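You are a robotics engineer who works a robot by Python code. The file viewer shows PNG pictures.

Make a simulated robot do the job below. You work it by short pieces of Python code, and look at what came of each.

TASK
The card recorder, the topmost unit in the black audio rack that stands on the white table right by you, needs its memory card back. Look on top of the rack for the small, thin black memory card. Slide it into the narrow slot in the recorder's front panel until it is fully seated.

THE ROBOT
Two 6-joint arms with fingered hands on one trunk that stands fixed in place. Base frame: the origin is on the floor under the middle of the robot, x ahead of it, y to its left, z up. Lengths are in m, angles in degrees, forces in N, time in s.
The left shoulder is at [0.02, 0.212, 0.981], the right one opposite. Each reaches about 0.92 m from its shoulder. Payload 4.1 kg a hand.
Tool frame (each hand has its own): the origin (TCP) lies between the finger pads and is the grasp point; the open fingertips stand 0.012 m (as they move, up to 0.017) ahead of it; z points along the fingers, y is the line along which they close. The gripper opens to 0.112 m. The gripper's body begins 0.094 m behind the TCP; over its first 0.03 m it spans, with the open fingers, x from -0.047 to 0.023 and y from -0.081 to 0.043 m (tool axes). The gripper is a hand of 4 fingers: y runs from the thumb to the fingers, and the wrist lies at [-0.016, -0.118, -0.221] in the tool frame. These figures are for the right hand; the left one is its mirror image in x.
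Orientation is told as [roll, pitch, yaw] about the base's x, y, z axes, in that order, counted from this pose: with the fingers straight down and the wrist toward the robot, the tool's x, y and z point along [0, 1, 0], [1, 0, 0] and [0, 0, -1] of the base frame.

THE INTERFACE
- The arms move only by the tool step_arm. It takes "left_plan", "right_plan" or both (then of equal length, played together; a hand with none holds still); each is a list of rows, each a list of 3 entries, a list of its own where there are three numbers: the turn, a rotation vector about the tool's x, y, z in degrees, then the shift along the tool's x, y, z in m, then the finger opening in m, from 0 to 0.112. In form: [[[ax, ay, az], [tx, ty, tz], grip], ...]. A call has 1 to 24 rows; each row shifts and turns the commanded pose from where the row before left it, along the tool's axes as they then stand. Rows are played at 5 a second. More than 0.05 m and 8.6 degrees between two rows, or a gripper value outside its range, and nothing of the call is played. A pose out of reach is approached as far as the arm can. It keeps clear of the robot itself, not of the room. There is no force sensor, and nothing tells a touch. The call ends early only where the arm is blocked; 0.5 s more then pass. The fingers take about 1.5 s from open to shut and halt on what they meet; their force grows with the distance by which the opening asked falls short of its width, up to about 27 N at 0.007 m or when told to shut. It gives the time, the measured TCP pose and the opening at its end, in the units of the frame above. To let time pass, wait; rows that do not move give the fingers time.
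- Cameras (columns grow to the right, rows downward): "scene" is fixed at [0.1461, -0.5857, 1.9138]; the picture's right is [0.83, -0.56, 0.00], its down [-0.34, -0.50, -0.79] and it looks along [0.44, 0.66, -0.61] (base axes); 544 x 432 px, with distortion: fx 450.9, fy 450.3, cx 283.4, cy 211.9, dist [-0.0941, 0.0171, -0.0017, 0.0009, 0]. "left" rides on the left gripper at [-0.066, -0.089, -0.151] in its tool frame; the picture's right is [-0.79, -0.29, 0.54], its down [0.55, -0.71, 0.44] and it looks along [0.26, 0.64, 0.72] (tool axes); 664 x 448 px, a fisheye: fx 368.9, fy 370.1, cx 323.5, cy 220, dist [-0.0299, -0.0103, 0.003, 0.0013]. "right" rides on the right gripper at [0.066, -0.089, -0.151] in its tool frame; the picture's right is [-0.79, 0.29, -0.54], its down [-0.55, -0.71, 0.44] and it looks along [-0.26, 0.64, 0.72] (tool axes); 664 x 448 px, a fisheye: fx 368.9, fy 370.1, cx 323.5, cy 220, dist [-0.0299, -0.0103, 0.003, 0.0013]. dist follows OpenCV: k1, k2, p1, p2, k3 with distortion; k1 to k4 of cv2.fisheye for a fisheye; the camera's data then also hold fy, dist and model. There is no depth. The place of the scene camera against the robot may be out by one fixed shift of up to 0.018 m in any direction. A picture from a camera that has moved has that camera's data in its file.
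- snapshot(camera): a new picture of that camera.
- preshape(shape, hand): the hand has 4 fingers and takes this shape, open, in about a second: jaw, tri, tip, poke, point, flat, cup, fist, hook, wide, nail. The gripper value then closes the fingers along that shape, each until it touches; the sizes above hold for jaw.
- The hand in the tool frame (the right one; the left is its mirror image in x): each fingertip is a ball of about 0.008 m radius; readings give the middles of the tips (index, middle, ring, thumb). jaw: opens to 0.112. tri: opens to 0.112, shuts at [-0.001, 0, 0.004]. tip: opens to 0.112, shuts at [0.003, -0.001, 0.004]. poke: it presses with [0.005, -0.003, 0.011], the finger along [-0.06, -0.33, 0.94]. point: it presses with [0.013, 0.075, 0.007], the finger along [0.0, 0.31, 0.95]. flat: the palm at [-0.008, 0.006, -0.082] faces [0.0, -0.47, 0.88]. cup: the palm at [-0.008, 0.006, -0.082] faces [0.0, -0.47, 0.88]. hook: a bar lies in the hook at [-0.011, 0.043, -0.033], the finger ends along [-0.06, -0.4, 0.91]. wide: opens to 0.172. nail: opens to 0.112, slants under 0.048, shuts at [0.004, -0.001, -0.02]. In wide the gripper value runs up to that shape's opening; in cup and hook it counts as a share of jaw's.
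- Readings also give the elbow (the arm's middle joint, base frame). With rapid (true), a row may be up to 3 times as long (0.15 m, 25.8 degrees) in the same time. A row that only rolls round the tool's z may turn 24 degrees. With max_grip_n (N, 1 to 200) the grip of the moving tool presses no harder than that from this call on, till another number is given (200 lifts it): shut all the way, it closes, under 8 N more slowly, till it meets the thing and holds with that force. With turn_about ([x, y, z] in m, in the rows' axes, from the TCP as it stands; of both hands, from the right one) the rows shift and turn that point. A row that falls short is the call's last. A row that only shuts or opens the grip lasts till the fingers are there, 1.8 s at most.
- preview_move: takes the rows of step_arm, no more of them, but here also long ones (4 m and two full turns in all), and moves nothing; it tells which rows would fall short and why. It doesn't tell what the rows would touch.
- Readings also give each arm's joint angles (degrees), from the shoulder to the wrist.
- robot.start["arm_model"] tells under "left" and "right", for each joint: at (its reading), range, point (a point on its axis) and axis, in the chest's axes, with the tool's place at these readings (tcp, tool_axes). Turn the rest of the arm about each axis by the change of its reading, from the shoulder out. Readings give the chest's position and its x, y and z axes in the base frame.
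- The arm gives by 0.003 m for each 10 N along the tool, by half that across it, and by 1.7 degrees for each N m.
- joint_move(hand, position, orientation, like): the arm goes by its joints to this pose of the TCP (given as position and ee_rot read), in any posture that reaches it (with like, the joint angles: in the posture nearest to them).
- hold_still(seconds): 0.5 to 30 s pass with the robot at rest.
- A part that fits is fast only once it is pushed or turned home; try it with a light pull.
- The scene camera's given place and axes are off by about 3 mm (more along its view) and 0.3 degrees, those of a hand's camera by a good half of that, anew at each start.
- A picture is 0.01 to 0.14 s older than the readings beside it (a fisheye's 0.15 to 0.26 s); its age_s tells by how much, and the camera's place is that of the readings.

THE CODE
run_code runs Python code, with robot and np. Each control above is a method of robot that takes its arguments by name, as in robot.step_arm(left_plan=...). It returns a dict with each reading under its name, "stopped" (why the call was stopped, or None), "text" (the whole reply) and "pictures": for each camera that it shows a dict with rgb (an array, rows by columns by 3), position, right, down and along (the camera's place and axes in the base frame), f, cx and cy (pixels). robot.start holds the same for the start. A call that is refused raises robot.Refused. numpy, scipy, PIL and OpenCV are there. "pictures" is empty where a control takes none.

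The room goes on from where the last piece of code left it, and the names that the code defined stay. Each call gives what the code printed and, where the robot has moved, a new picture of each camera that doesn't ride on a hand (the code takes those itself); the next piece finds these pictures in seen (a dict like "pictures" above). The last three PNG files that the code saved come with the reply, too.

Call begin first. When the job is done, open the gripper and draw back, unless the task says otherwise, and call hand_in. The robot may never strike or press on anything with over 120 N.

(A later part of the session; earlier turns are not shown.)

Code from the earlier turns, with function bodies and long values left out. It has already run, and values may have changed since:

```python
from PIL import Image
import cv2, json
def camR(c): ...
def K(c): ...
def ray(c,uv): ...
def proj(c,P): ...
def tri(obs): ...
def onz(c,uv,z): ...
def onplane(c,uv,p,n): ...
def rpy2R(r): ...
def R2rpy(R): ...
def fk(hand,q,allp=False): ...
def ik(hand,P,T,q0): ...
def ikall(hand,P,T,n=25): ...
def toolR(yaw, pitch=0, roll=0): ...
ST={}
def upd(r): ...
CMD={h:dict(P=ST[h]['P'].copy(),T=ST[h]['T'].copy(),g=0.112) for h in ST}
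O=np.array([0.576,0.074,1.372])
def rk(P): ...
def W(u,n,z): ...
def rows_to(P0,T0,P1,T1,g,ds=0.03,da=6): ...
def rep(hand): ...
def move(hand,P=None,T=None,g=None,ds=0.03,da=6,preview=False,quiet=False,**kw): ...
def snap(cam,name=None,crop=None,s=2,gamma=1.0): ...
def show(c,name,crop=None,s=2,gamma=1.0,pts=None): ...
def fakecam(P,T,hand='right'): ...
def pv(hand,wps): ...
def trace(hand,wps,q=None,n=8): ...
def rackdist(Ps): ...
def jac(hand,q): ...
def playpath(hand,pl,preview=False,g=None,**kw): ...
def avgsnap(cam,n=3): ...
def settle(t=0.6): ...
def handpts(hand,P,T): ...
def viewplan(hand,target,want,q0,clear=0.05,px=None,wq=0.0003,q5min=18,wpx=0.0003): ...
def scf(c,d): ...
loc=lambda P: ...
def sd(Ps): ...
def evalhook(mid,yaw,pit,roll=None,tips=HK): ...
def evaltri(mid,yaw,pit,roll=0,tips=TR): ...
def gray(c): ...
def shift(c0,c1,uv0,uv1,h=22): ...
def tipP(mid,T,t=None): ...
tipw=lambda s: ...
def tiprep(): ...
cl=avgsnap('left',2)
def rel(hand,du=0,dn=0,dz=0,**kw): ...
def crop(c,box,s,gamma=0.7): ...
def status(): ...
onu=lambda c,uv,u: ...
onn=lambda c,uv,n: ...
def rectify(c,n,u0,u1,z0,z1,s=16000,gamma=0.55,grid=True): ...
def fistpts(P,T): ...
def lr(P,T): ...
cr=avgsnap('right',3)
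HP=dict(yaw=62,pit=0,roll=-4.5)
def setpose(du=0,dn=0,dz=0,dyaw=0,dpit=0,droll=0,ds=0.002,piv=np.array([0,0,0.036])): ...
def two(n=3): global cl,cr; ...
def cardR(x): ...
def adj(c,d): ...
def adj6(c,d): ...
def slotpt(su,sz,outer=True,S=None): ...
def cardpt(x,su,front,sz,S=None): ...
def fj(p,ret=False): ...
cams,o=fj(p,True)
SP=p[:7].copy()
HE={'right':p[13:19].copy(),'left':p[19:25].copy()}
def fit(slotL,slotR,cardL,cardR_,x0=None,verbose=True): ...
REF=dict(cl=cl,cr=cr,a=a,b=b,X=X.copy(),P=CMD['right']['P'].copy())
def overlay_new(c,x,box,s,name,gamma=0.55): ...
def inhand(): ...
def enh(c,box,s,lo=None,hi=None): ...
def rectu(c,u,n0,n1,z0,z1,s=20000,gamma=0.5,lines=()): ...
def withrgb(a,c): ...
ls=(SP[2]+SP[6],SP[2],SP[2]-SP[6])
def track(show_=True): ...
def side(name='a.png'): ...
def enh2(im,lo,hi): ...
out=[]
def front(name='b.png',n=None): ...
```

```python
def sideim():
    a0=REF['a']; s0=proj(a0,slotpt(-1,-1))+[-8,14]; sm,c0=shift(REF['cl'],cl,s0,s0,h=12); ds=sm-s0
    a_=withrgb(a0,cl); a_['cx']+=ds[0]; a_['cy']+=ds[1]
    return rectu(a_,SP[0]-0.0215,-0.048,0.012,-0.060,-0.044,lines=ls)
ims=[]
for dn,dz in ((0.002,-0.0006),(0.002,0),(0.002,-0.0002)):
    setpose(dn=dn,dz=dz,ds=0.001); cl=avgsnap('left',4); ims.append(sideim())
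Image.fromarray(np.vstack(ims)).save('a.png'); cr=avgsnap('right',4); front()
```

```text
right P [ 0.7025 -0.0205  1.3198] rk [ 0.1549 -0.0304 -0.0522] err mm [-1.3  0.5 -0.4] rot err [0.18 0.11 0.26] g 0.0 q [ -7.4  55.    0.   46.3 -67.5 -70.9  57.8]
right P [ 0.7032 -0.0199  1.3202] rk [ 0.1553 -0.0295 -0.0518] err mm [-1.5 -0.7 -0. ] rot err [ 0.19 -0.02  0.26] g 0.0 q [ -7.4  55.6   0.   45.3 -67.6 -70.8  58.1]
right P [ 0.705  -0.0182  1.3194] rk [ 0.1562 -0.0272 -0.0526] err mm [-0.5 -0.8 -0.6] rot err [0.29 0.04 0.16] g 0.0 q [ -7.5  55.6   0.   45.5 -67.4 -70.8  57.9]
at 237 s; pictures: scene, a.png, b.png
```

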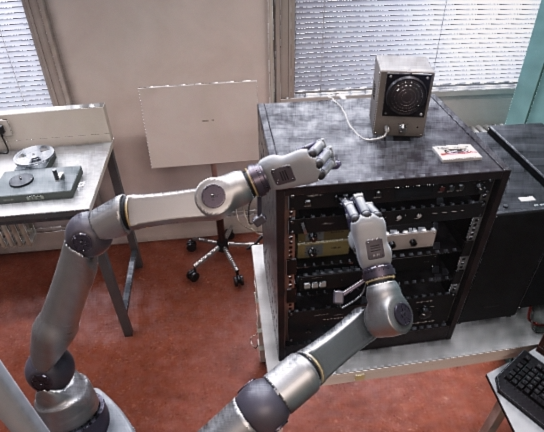

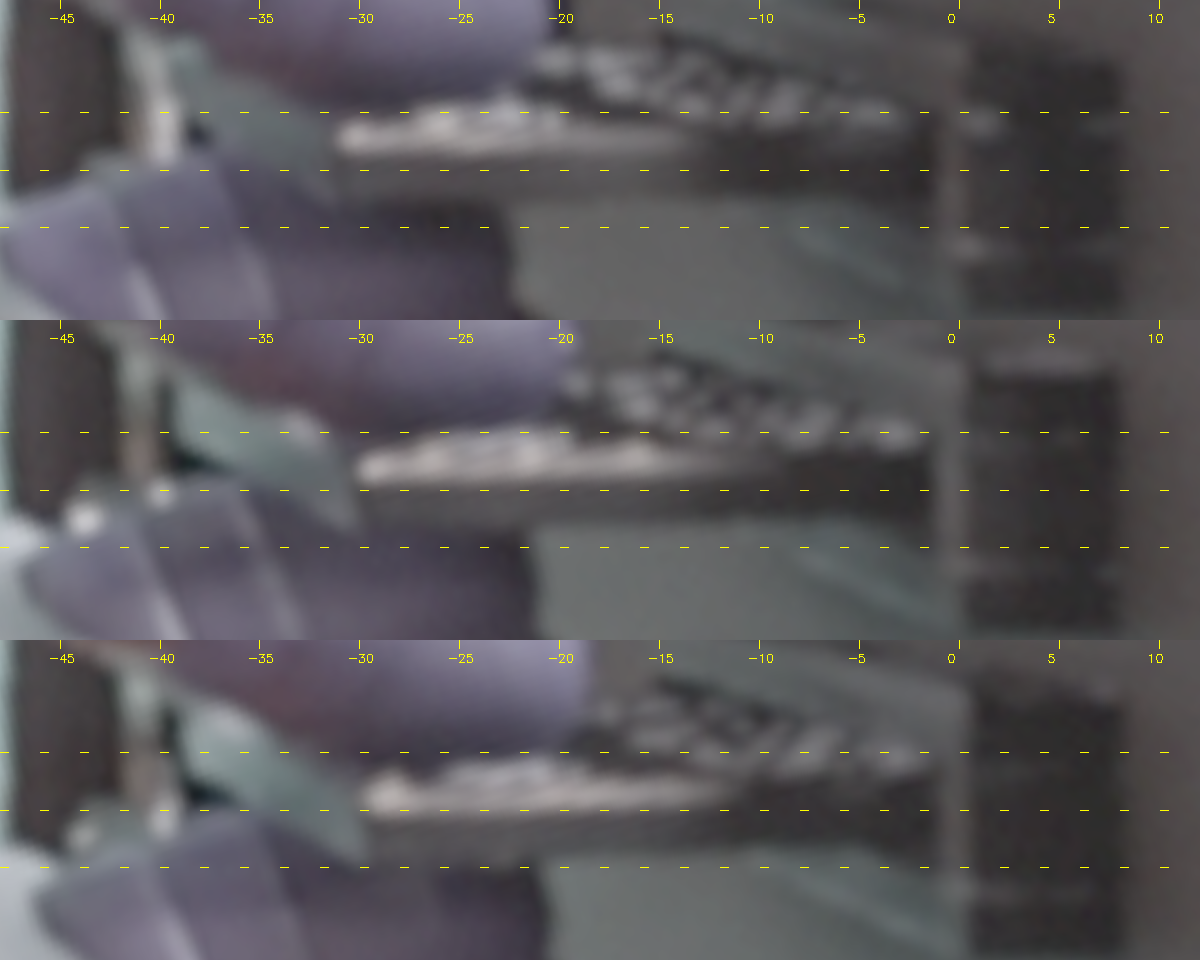

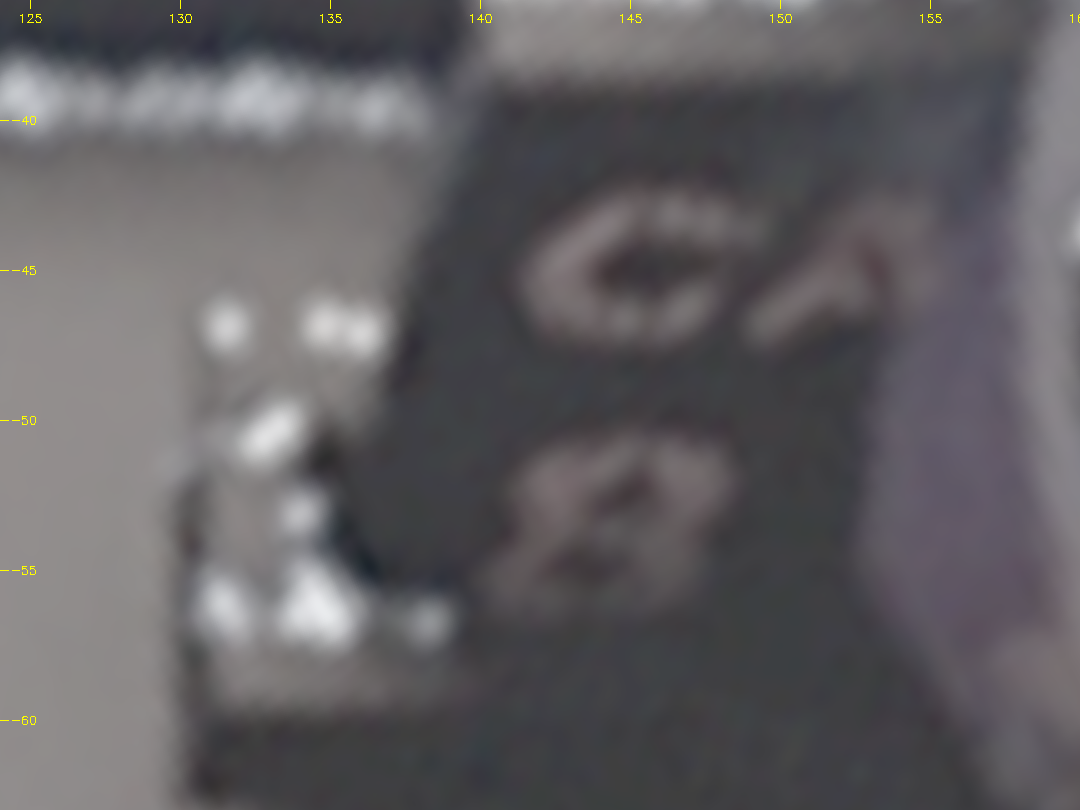

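```python
def frontim():
    return rectify(adj6(cr,HE['right']),SP[1],0.126,0.156,-0.062,-0.036,s=13000,gamma=0.4)
ims=[];fs=[]
for du,dz in ((0,-0.0015),(0,0.0035),(0.002,-0.0015),(-0.004,0),(0.002,0)):
    setpose(du=du,dz=dz,ds=0.001); two(3); ims.append(sideim()[40:]); fs.append(frontim())
Image.fromarray(np.vstack(ims)).save('a.png'); Image.fromarray(np.vstack([np.hstack(fs[:3]),np.hstack(fs[3:]+[fs[0]*0])])).save('b.png')
```

```text
right P [ 0.7036 -0.0183  1.3178] rk [ 0.1549 -0.0279 -0.0542] err mm [-1.9 -0.9 -0.7] rot err [ 0.23 -0.04  0.16] g 0.0 q [ -7.5  55.4   0.   46.1 -67.2 -70.8  57.4]
right P [ 0.7051 -0.0171  1.322 ] rk [ 0.1558 -0.0262 -0.05  ] err mm [-0.4  0.3 -0. ] rot err [ 0.21  0.09 -0.04] g 0.0 q [ -7.6  56.1   0.   44.1 -67.8 -70.2  58.8]
right P [ 0.7055 -0.0184  1.3197] rk [ 0.1567 -0.0272 -0.0523] err mm [-1.8 -0.1 -0.8] rot err [0.22 0.08 0.36] g 0.0 q [ -7.5  56.    0.   44.4 -67.7 -70.4  58.6]
right P [ 0.7052 -0.0183  1.3188] rk [ 0.1564 -0.0272 -0.0532] err mm [ 1.5 -1.7 -1.7] rot err [0.21 0.09 0.06] g 0.0 q [ -7.6  55.1   0.   46.2 -67.3 -70.6  57.6]
right P [ 0.7054 -0.0186  1.3211] rk [ 0.1567 -0.0274 -0.0509] err mm [-0.1 -1.2  0.6] rot err [ 0.25  0.07 -0.04] g 0.0 q [ -7.6  55.8   0.   44.8 -67.6 -70.4  58.3]
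at 245 s; pictures: scene, a.png, b.png
```

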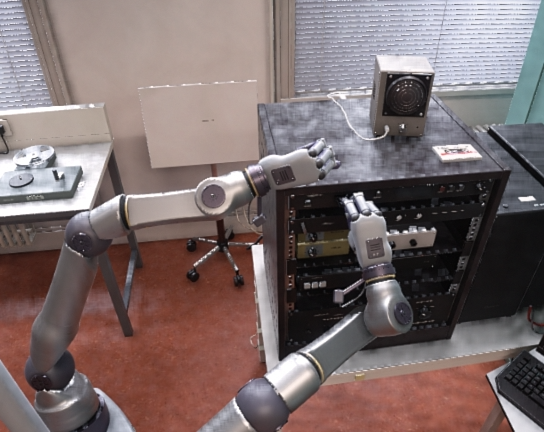

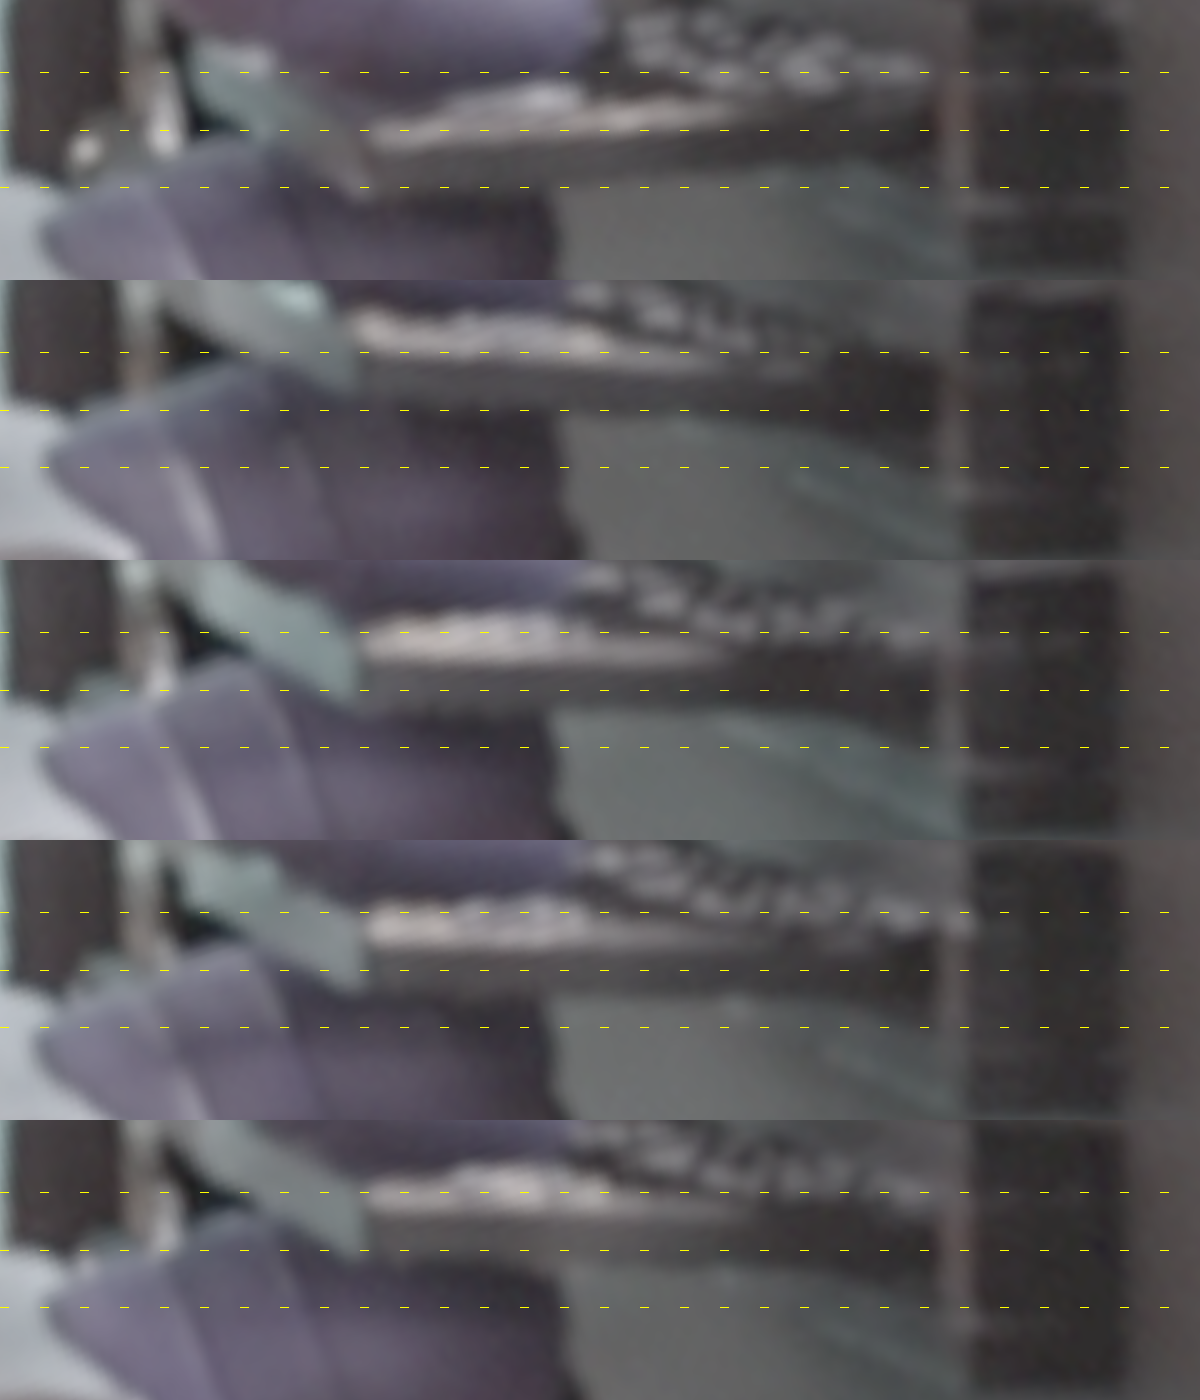

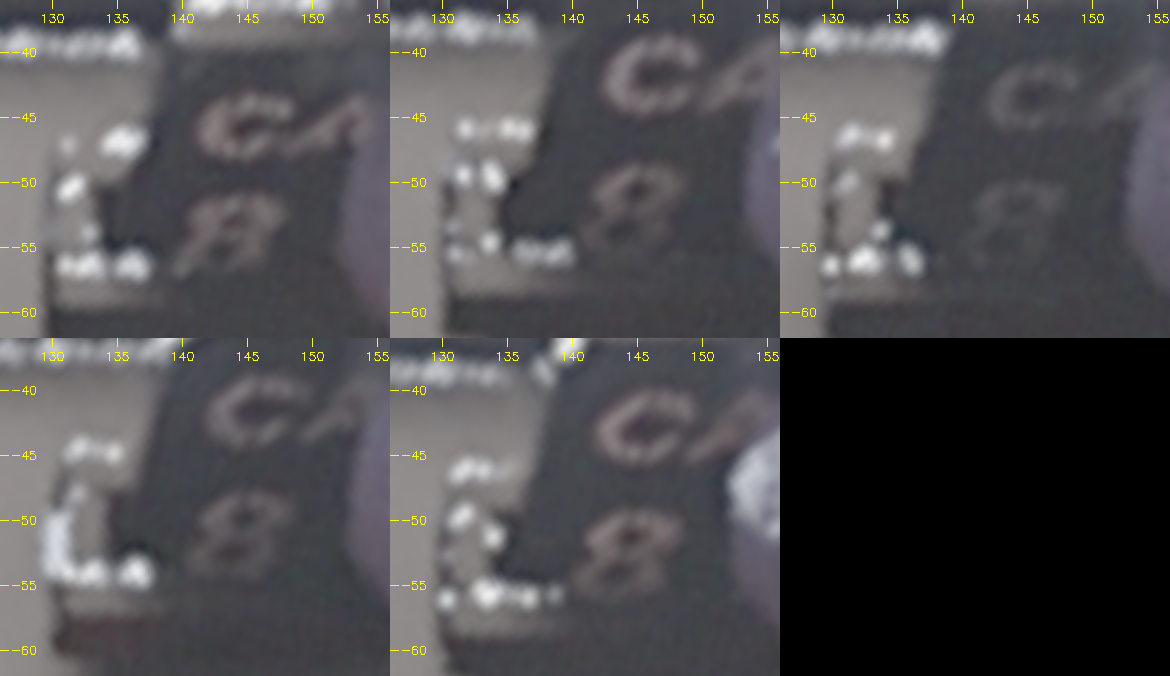

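```python
def errrk(): return np.round(rk(O+ST['right']['P']-CMD['right']['P'])*1000,1)
setpose(dz=-0.0008,ds=0.001)
move('right',g=0.0,max_grip_n=18,quiet=True); settle(1.5); print(ST['right']['tips'][[0,1,3]],errrk())
cl=avgsnap('left',3); ims=[sideim()[40:]]
for i in range(3):
    setpose(dn=0.002,ds=0.001); print(errrk()); cl=avgsnap('left',3); ims.append(sideim()[40:])
Image.fromarray(np.vstack(ims)).save('a.png'); cr=avgsnap('right',3); show(cr,'b.png',(235,250,335,350),9,0.4); print(ST['right']['tips'][[0,1,3]])
```

```text
right P [ 0.7064 -0.0171  1.3187] rk [ 0.1569 -0.0256 -0.0533] err mm [ 0.9  0.3 -1. ] rot err [ 0.21 -0.03  0.06] g 0.0 q [ -7.5  55.8   0.   45.  -67.5 -70.6  58.1]
[[ 0.0065  0.0072  0.0043]
 [-0.011   0.0051  0.0034]
 [ 0.0003 -0.0078  0.0027]] [-1.  -0.6  0.5]
right P [ 0.7044 -0.0175  1.32  ] rk [ 0.1553 -0.0268 -0.052 ] err mm [-2.  -1.9  0.3] rot err [0.29 0.04 0.16] g 0.0 q [ -7.6  55.9   0.   45.  -67.5 -70.5  58.1]
[-1.  -2.6  0.3]
right P [ 0.7048 -0.0171  1.3205] rk [ 0.1555 -0.0263 -0.0515] err mm [-2.5 -3.3  0.8] rot err [ 0.26 -0.06  0.07] g 0.0 q [ -7.7  56.1   0.   44.5 -67.5 -70.4  58.3]
[-0.8 -4.   0.8]
right P [ 0.7063 -0.017   1.32  ] rk [ 0.1568 -0.0256 -0.052 ] err mm [-1.8 -5.   0.3] rot err [0.34 0.01 0.07] g 0.0 q [ -7.7  56.3   0.   44.  -67.5 -70.2  58.5]
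[ 0.5 -5.3  0.3]
[[ 0.0065  0.0072  0.0043]
 [-0.011   0.0051  0.0034]
 [ 0.0003 -0.0078  0.0027]]
at 252 s; pictures: scene, a.png, b.png
```

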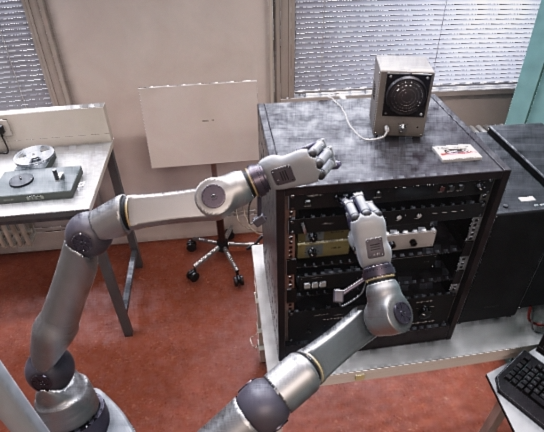

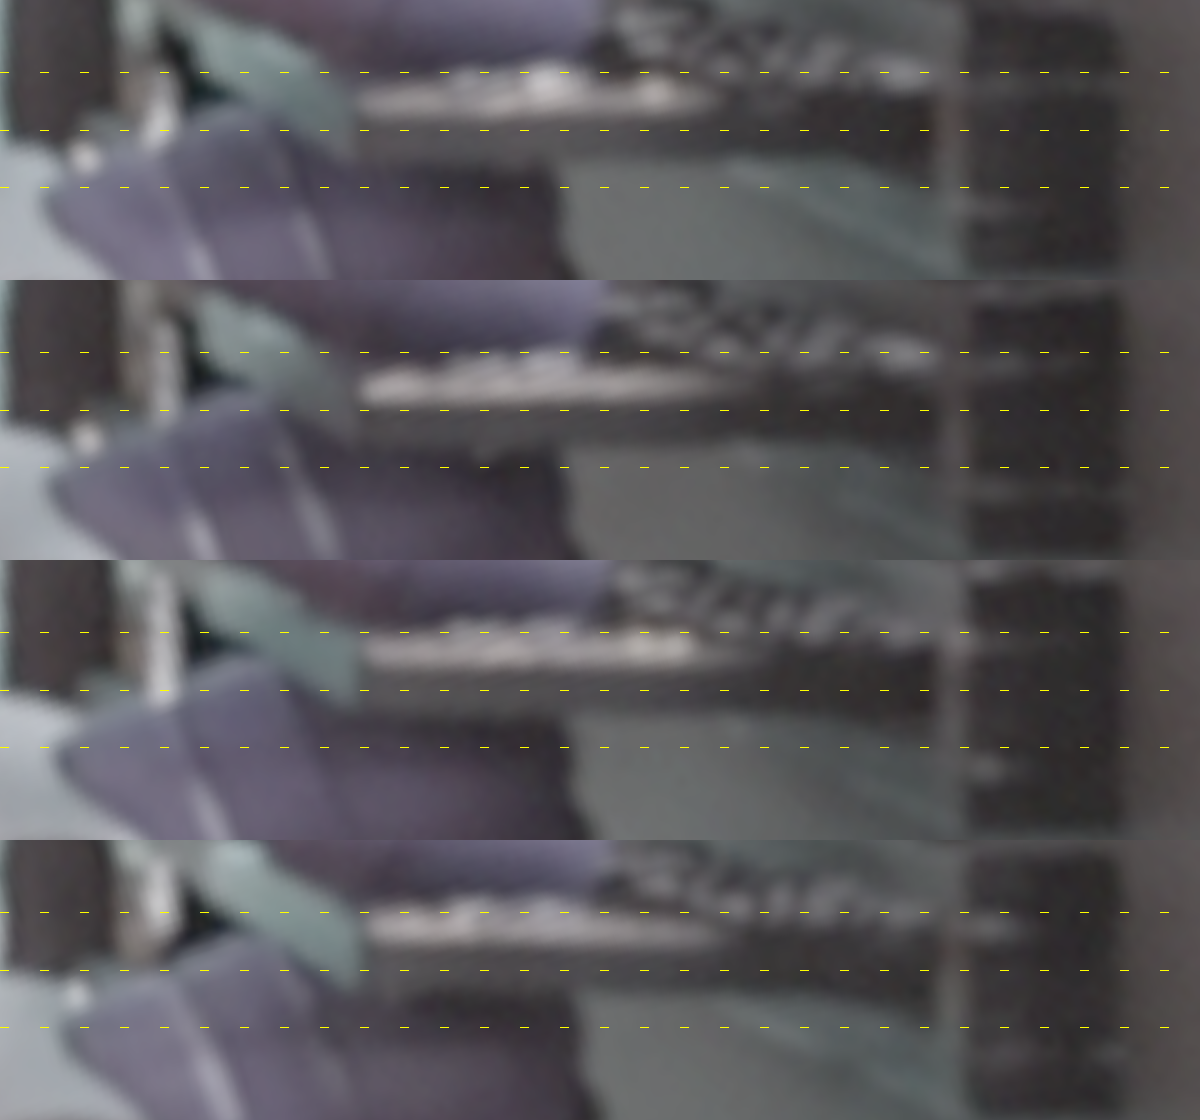

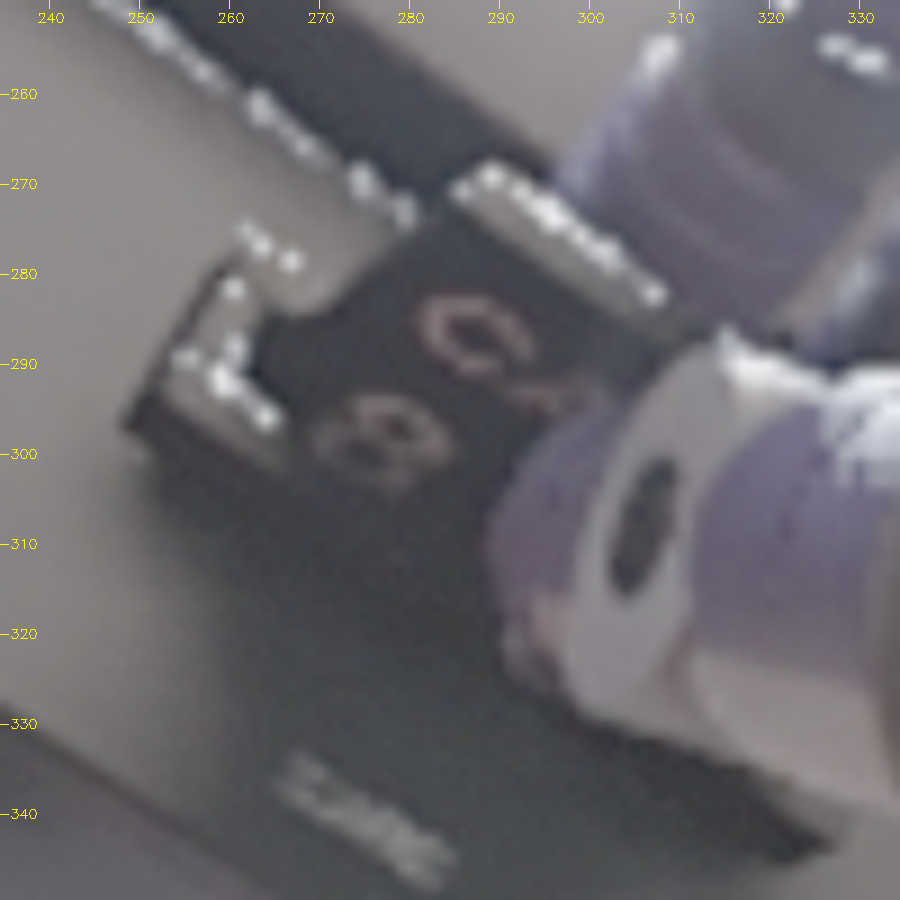

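```python
setpose(dn=-0.007,ds=0.001); print(errrk())
move('right',g=0.0,max_grip_n=10,quiet=True); settle(0.8)
setpose(dn=-0.004,ds=0.001); print(errrk())
ims=[];fs=[]
for du,dz in ((0,0),(0.0025,0),(-0.005,0),(0.0025,-0.002),(0,0.004),(0,-0.002)):
    if du or dz: setpose(du=du,dz=dz,ds=0.001)
    print(errrk()); two(3); ims.append(sideim()[50:270]); fs.append(frontim())
Image.fromarray(np.vstack(ims)).save('a.png'); Image.fromarray(np.vstack([np.hstack(fs[:3]),np.hstack(fs[3:])])).save('b.png')
```

```text
right P [ 0.7048 -0.0175  1.3192] rk [ 0.1557 -0.0267 -0.0528] err mm [-0.3  0.8 -0.5] rot err [0.27 0.05 0.16] g 0.0 q [ -7.6  55.9   0.   44.8 -67.5 -70.5  58.2]
[-0.6  0.6 -0.5]
right P [ 0.704  -0.0187  1.3189] rk [ 0.1555 -0.0281 -0.0531] err mm [ 0.6  3.2 -0.8] rot err [0.08 0.06 0.26] g 0.0 q [ -7.4  55.4   0.   45.8 -67.6 -70.8  58. ]
[-0.8  3.2 -0.8]
[-0.8  3.2 -0.8]
right P [ 0.7045 -0.02    1.3194] rk [ 0.1565 -0.0291 -0.0526] err mm [-1.1  3.  -0.3] rot err [0.17 0.12 0.16] g 0.0 q [ -7.3  55.8   0.   44.9 -67.8 -70.8  58.5]
[-2.3  2.2 -0.3]
right P [ 0.7013 -0.0208  1.319 ] rk [ 0.1539 -0.0312 -0.053 ] err mm [ 0.2  0.1 -0.7] rot err [ 0.19  0.1  -0.24] g 0.0 q [ -7.5  54.3   0.   48.2 -67.  -71.1  56.6]
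[ 0.1  0.1 -0.7]
right P [ 0.7017 -0.021   1.3163] rk [ 0.1544 -0.0312 -0.0557] err mm [-1.7  0.9 -1.4] rot err [0.22 0.08 0.26] g 0.0 q [ -7.3  55.    0.   47.  -67.3 -71.2  57.2]
[-1.9  0.1 -1.4]
right P [ 0.7025 -0.0204  1.3201] rk [ 0.1549 -0.0303 -0.0519] err mm [-0.9  1.5 -1.6] rot err [0.08 0.06 0.16] g 0.0 q [ -7.4  55.1   0.   46.2 -67.5 -70.8  57.9]
[-1.5  1.  -1.6]
right P [ 0.7034 -0.0189  1.3204] rk [ 0.155  -0.0285 -0.0516] err mm [0.  3.  0.7] rot err [0.24 0.19 0.36] g 0.0 q [ -7.4  55.    0.   46.6 -67.4 -71.   57.6]
[-1.3  2.7  0.7]
at 267 s; pictures: scene, a.png, b.png
```

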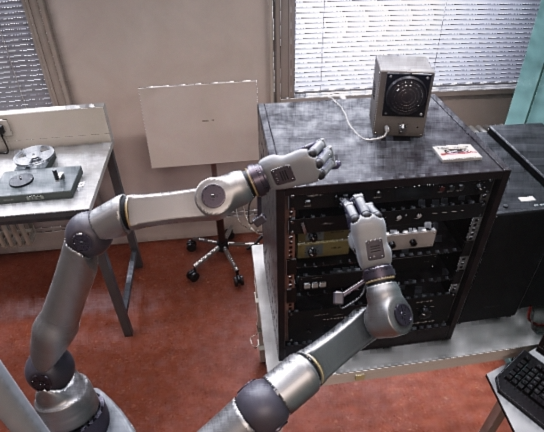

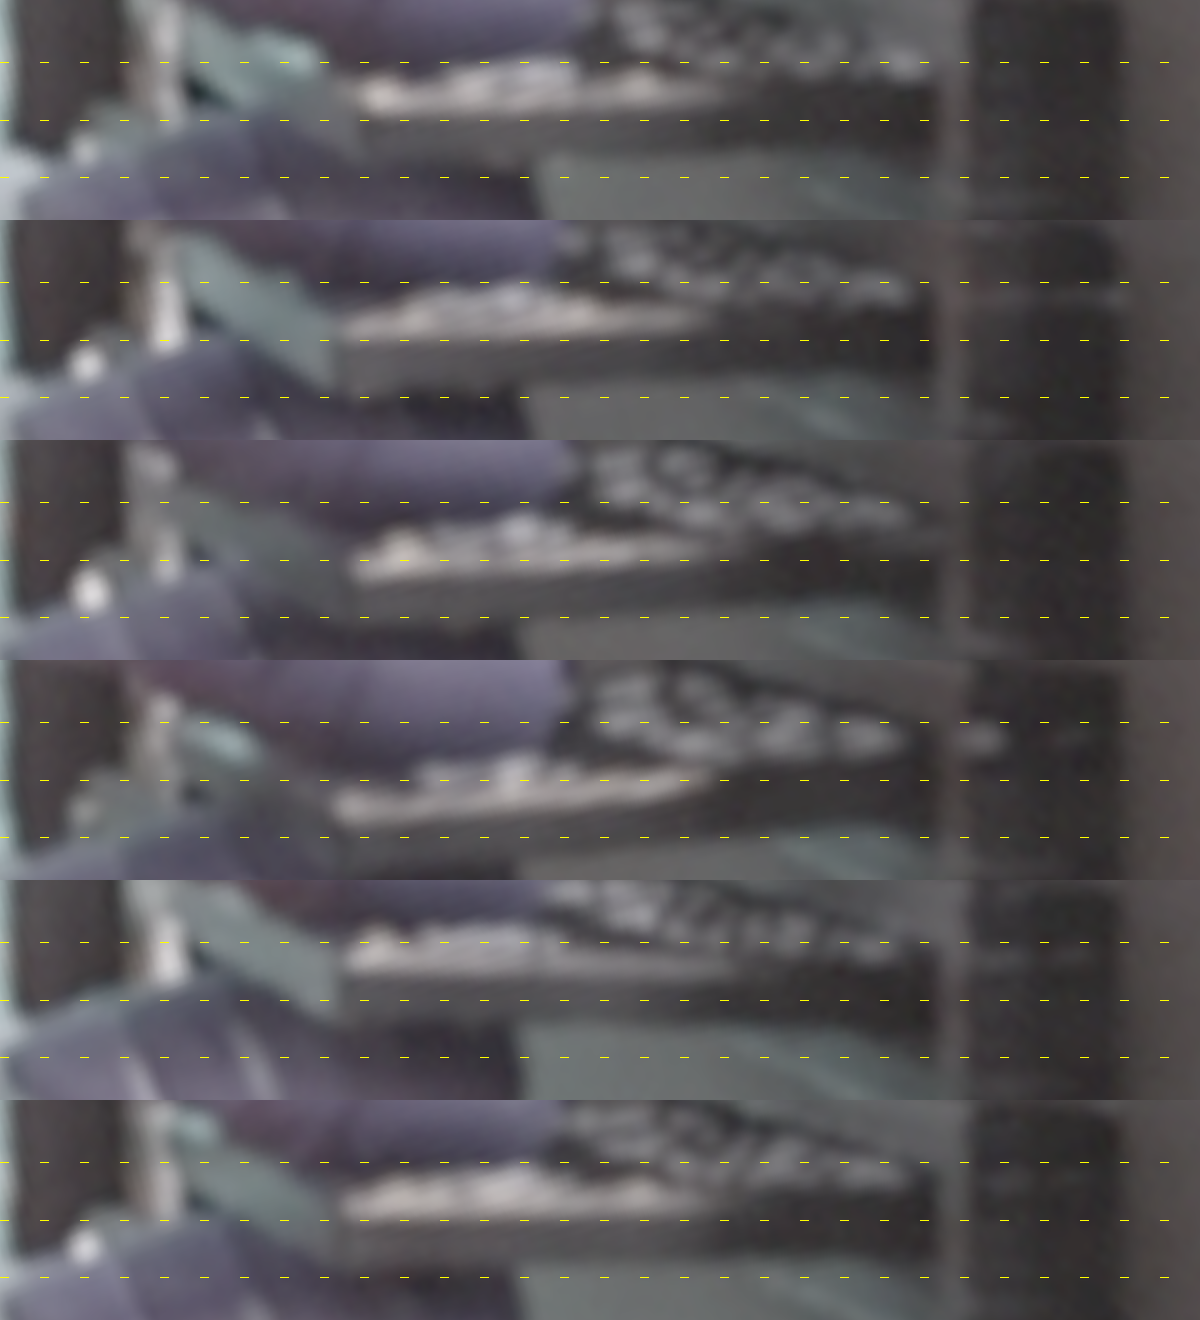

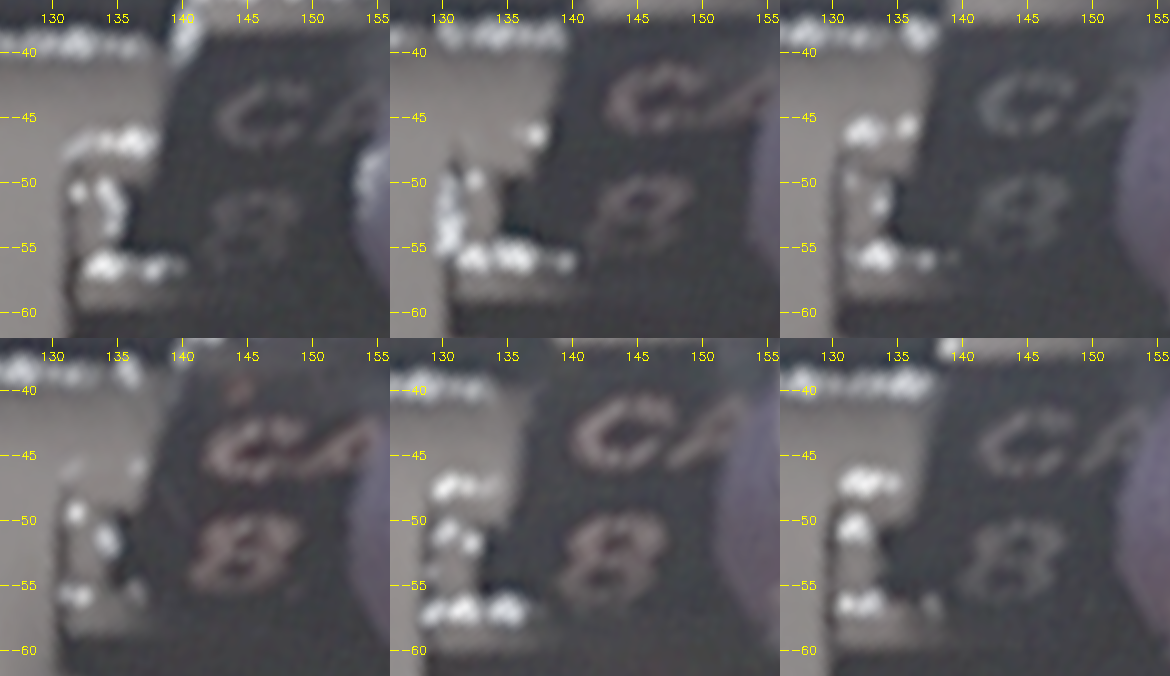

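```python
move('right',g=0.0,max_grip_n=25,quiet=True); settle(1.0)
ims=[]
for dn,dz in ((0.006,0.0003),(0.004,0),(0.003,0),(0.003,0)):
    setpose(dn=dn,dz=dz,ds=0.001); print(errrk()); cl=avgsnap('left',3); ims.append(sideim()[20:280])
    if errrk()[1]<-11: break
Image.fromarray(np.vstack(ims)).save('a.png'); cr=avgsnap('right',3); show(cr,'b.png',(235,250,335,350),9,0.4); print(ST['right']['tips'][[0,1,3]])
```

```text
right P [ 0.7053 -0.0159  1.3195] rk [ 0.1554 -0.025  -0.0525] err mm [-0.7  0.6 -0.5] rot err [0.18 0.11 0.36] g 0.0 q [ -7.6  56.    0.   44.5 -67.7 -70.4  58.6]
[-0.9  0.3 -0.5]
right P [ 0.7053 -0.0171  1.32  ] rk [ 0.1559 -0.0261 -0.052 ] err mm [-2.4 -4.2 -0. ] rot err [0.27 0.05 0.06] g 0.0 q [ -7.7  56.3   0.   43.9 -67.7 -70.2  58.7]
[-0.4 -4.8 -0. ]
right P [ 0.7063 -0.017   1.3202] rk [ 0.1568 -0.0256 -0.0518] err mm [-2.7 -6.8  0.2] rot err [ 0.28 -0.07  0.17] g 0.0 q [ -7.7  56.9   0.   42.5 -67.9 -70.   59.5]
[ 0.5 -7.3  0.2]
right P [ 0.706  -0.0169  1.3219] rk [ 0.1565 -0.0256 -0.0501] err mm [-4.3 -9.4  1.9] rot err [ 0.42 -0.04  0.07] g 0.0 q [ -7.8  57.2   0.   41.8 -68.  -69.8  59.8]
[  0.2 -10.3   1.9]
[[ 0.0065  0.0071  0.004 ]
 [-0.0114  0.0053  0.0038]
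 [ 0.0005 -0.0074  0.0025]]
at 276 s; pictures: scene, a.png, b.png
```

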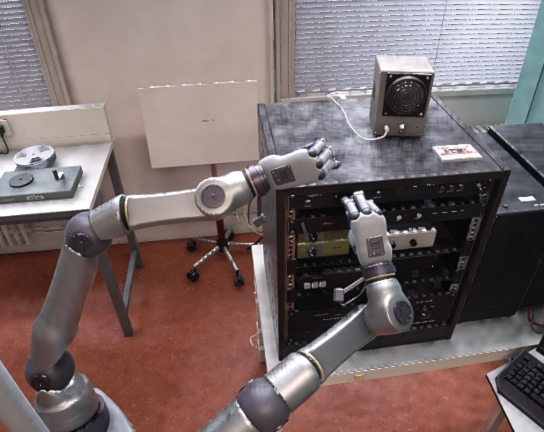

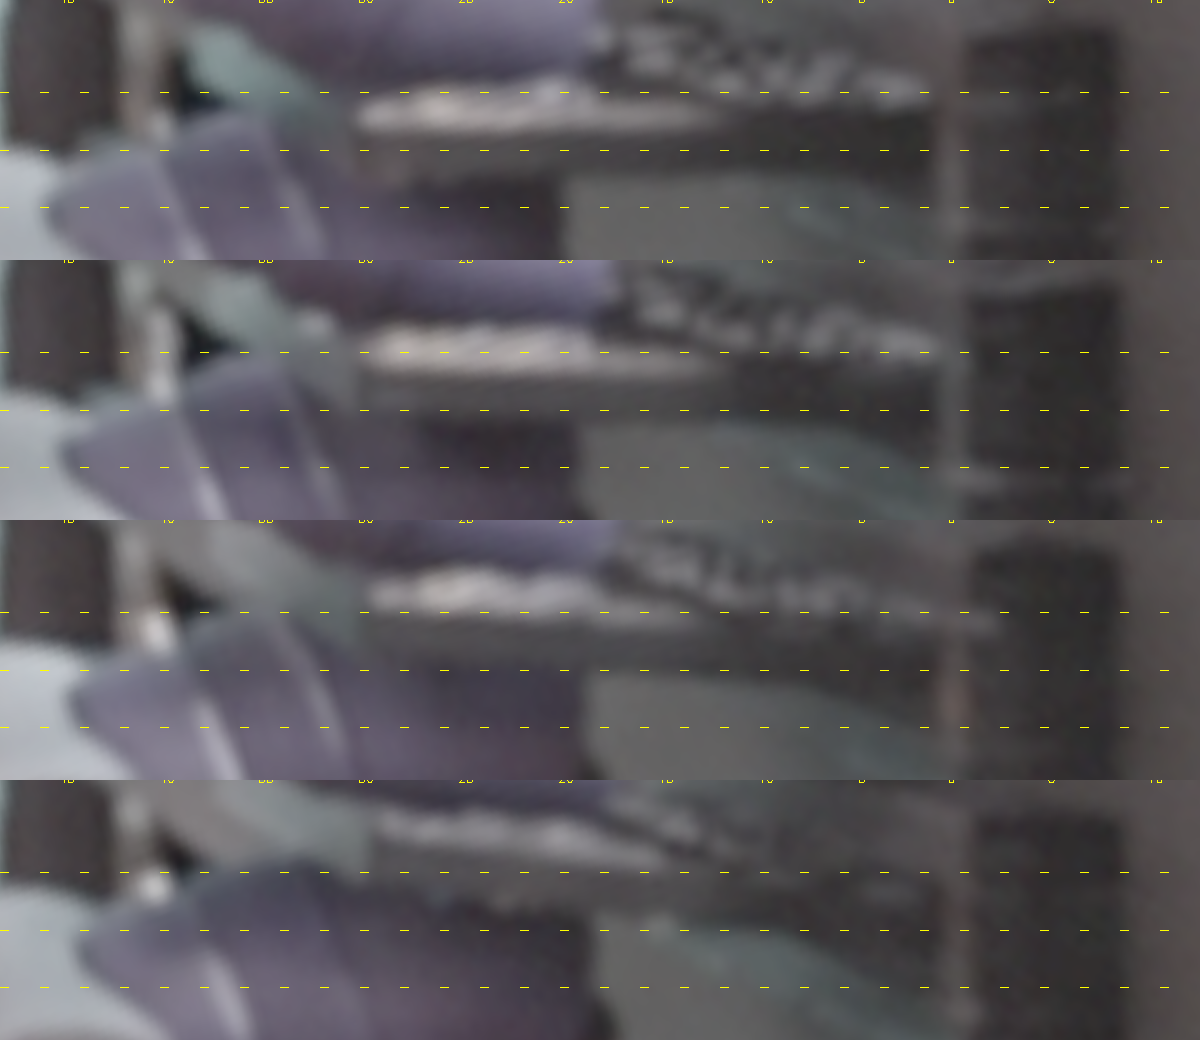

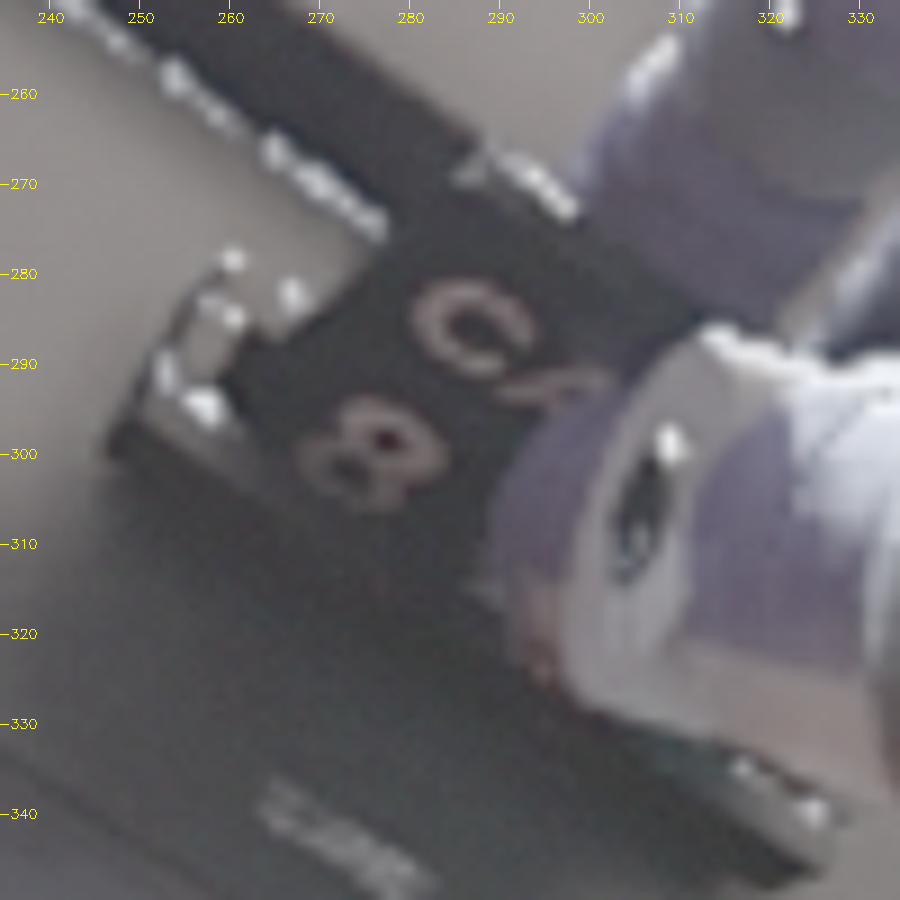

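```python
setpose(dn=-0.007,dz=-0.0008,ds=0.001); print(errrk())
move('right',g=0.0,max_grip_n=10,quiet=True); settle(0.8); print(errrk())
two(4); side('a.png')
show(cl,'b.png',(500,110,640,250),8,0.5)
S3=avgsnap('scene',4); show(S3,'c.png',(320,170,480,240),8,0.5)
```

```text
right P [ 0.7064 -0.0175  1.3198] rk [ 0.1571 -0.026  -0.0522] err mm [-0.9 -3.7  0.6] rot err [ 0.42 -0.04  0.07] g 0.0 q [ -7.6  56.5   0.   43.4 -67.7 -70.3  58.9]
[ 0.8 -3.7  0.6]
[ 0.9 -3.6  0.3]
at 279 s; pictures: scene, a.png, b.png, c.png
```

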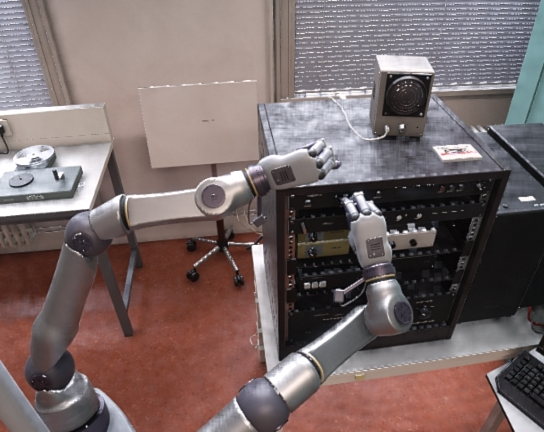

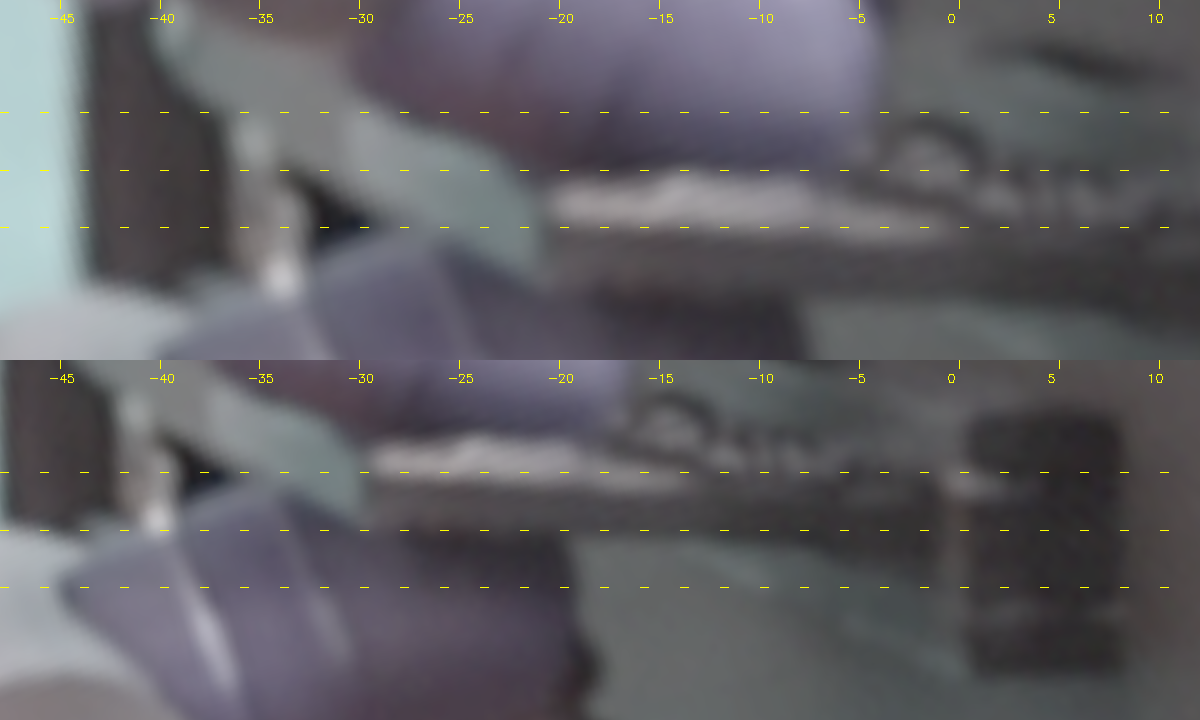

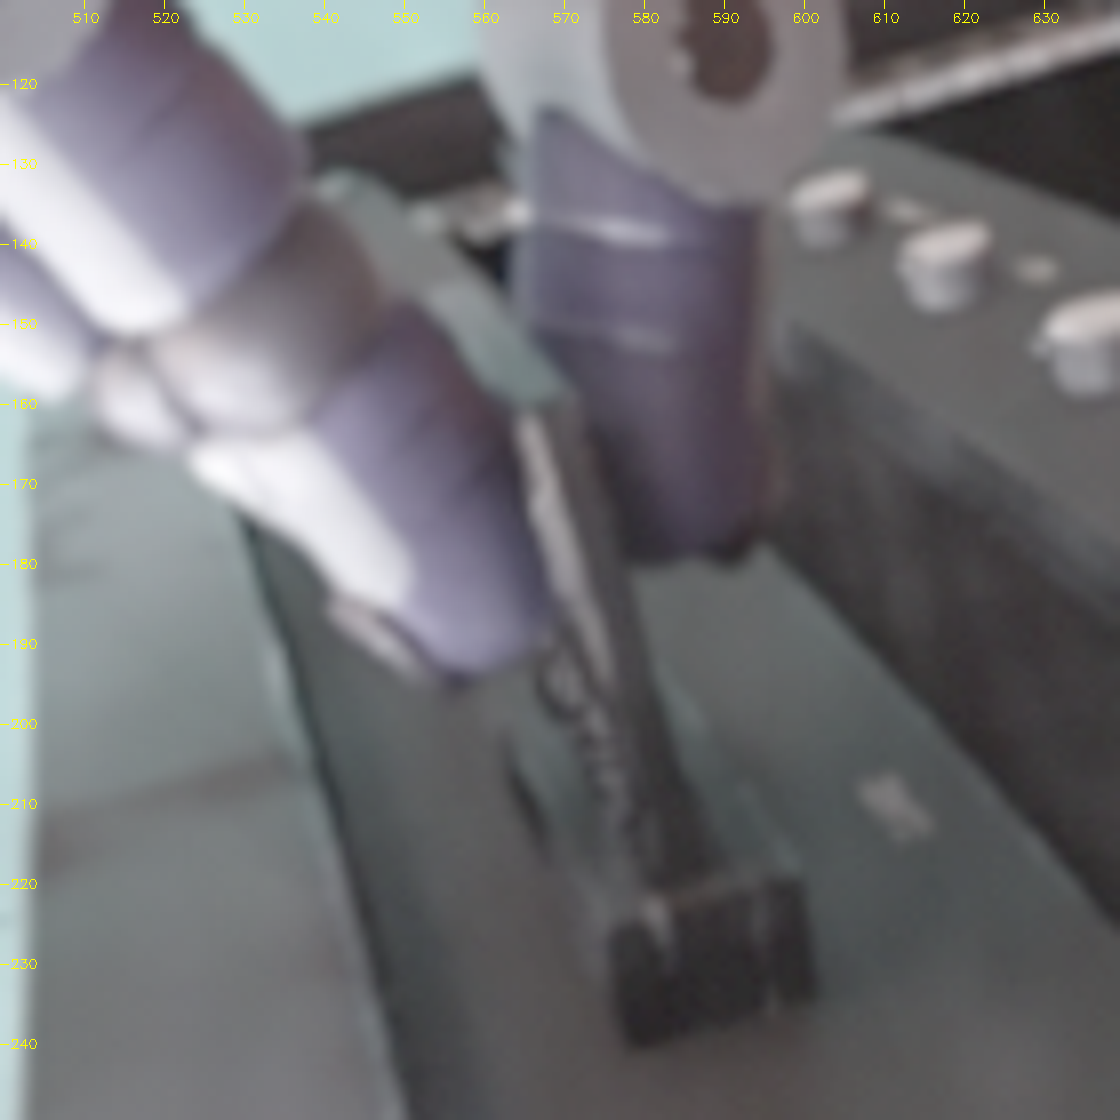

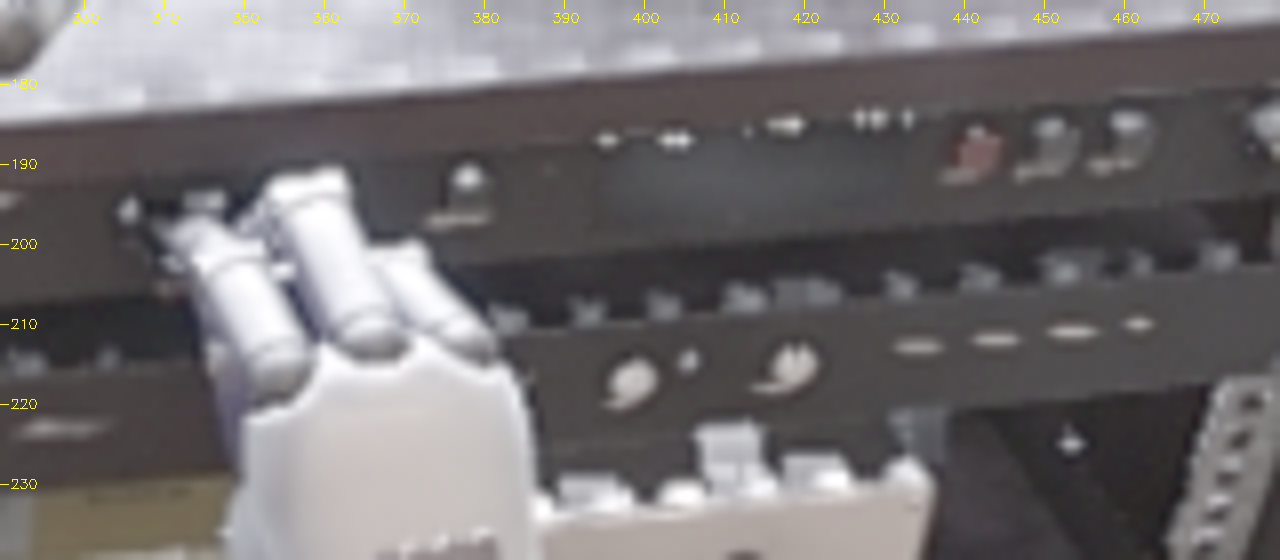

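```python
print(HP, errrk())
side('s0.png')
```

```text
{'yaw': 66.0, 'pit': 1.0, 'roll': -5.3} [ 0.9 -3.6  0.3]
at 279 s; pictures: s0.png
```

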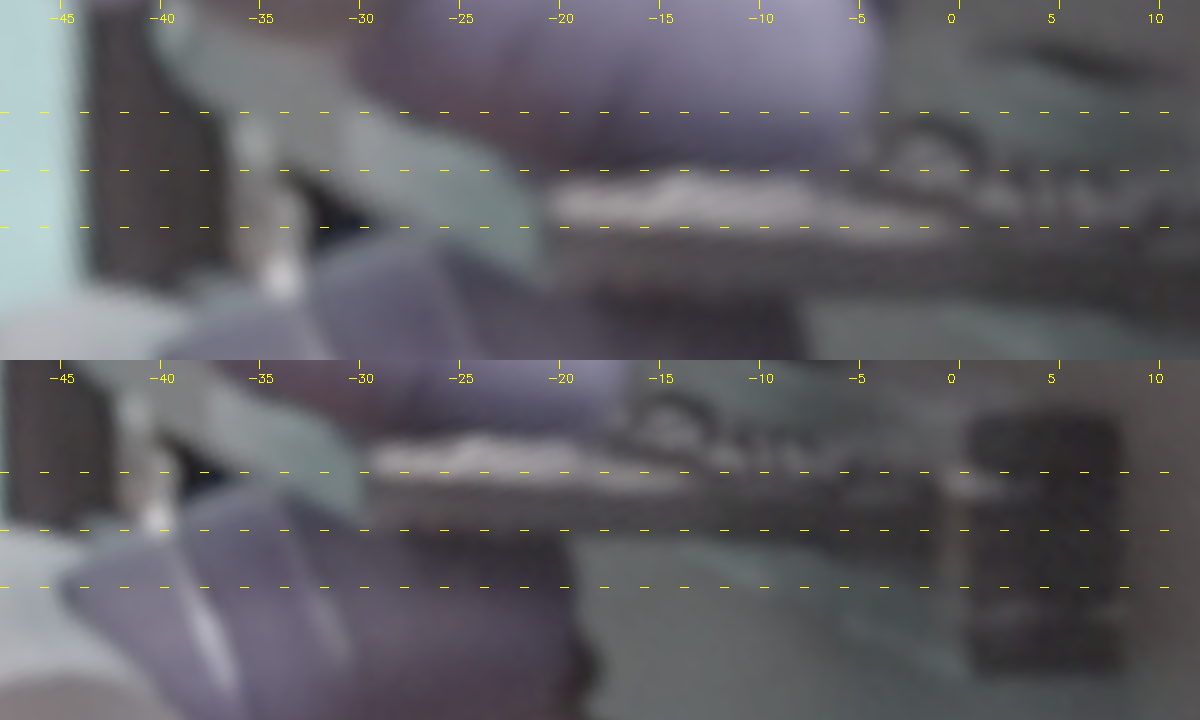

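```python
two(3)
show(cl,'l.png',None,2,0.6) if True else None
show(cr,'r.png',None,2,0.6)
sc=robot.snapshot(camera='scene')['pictures']['scene']
Image.fromarray(sc['rgb']).resize((1088,864),Image.BICUBIC).save('sc.png')
```

```text
at 279 s; pictures: l.png, r.png, sc.png
```

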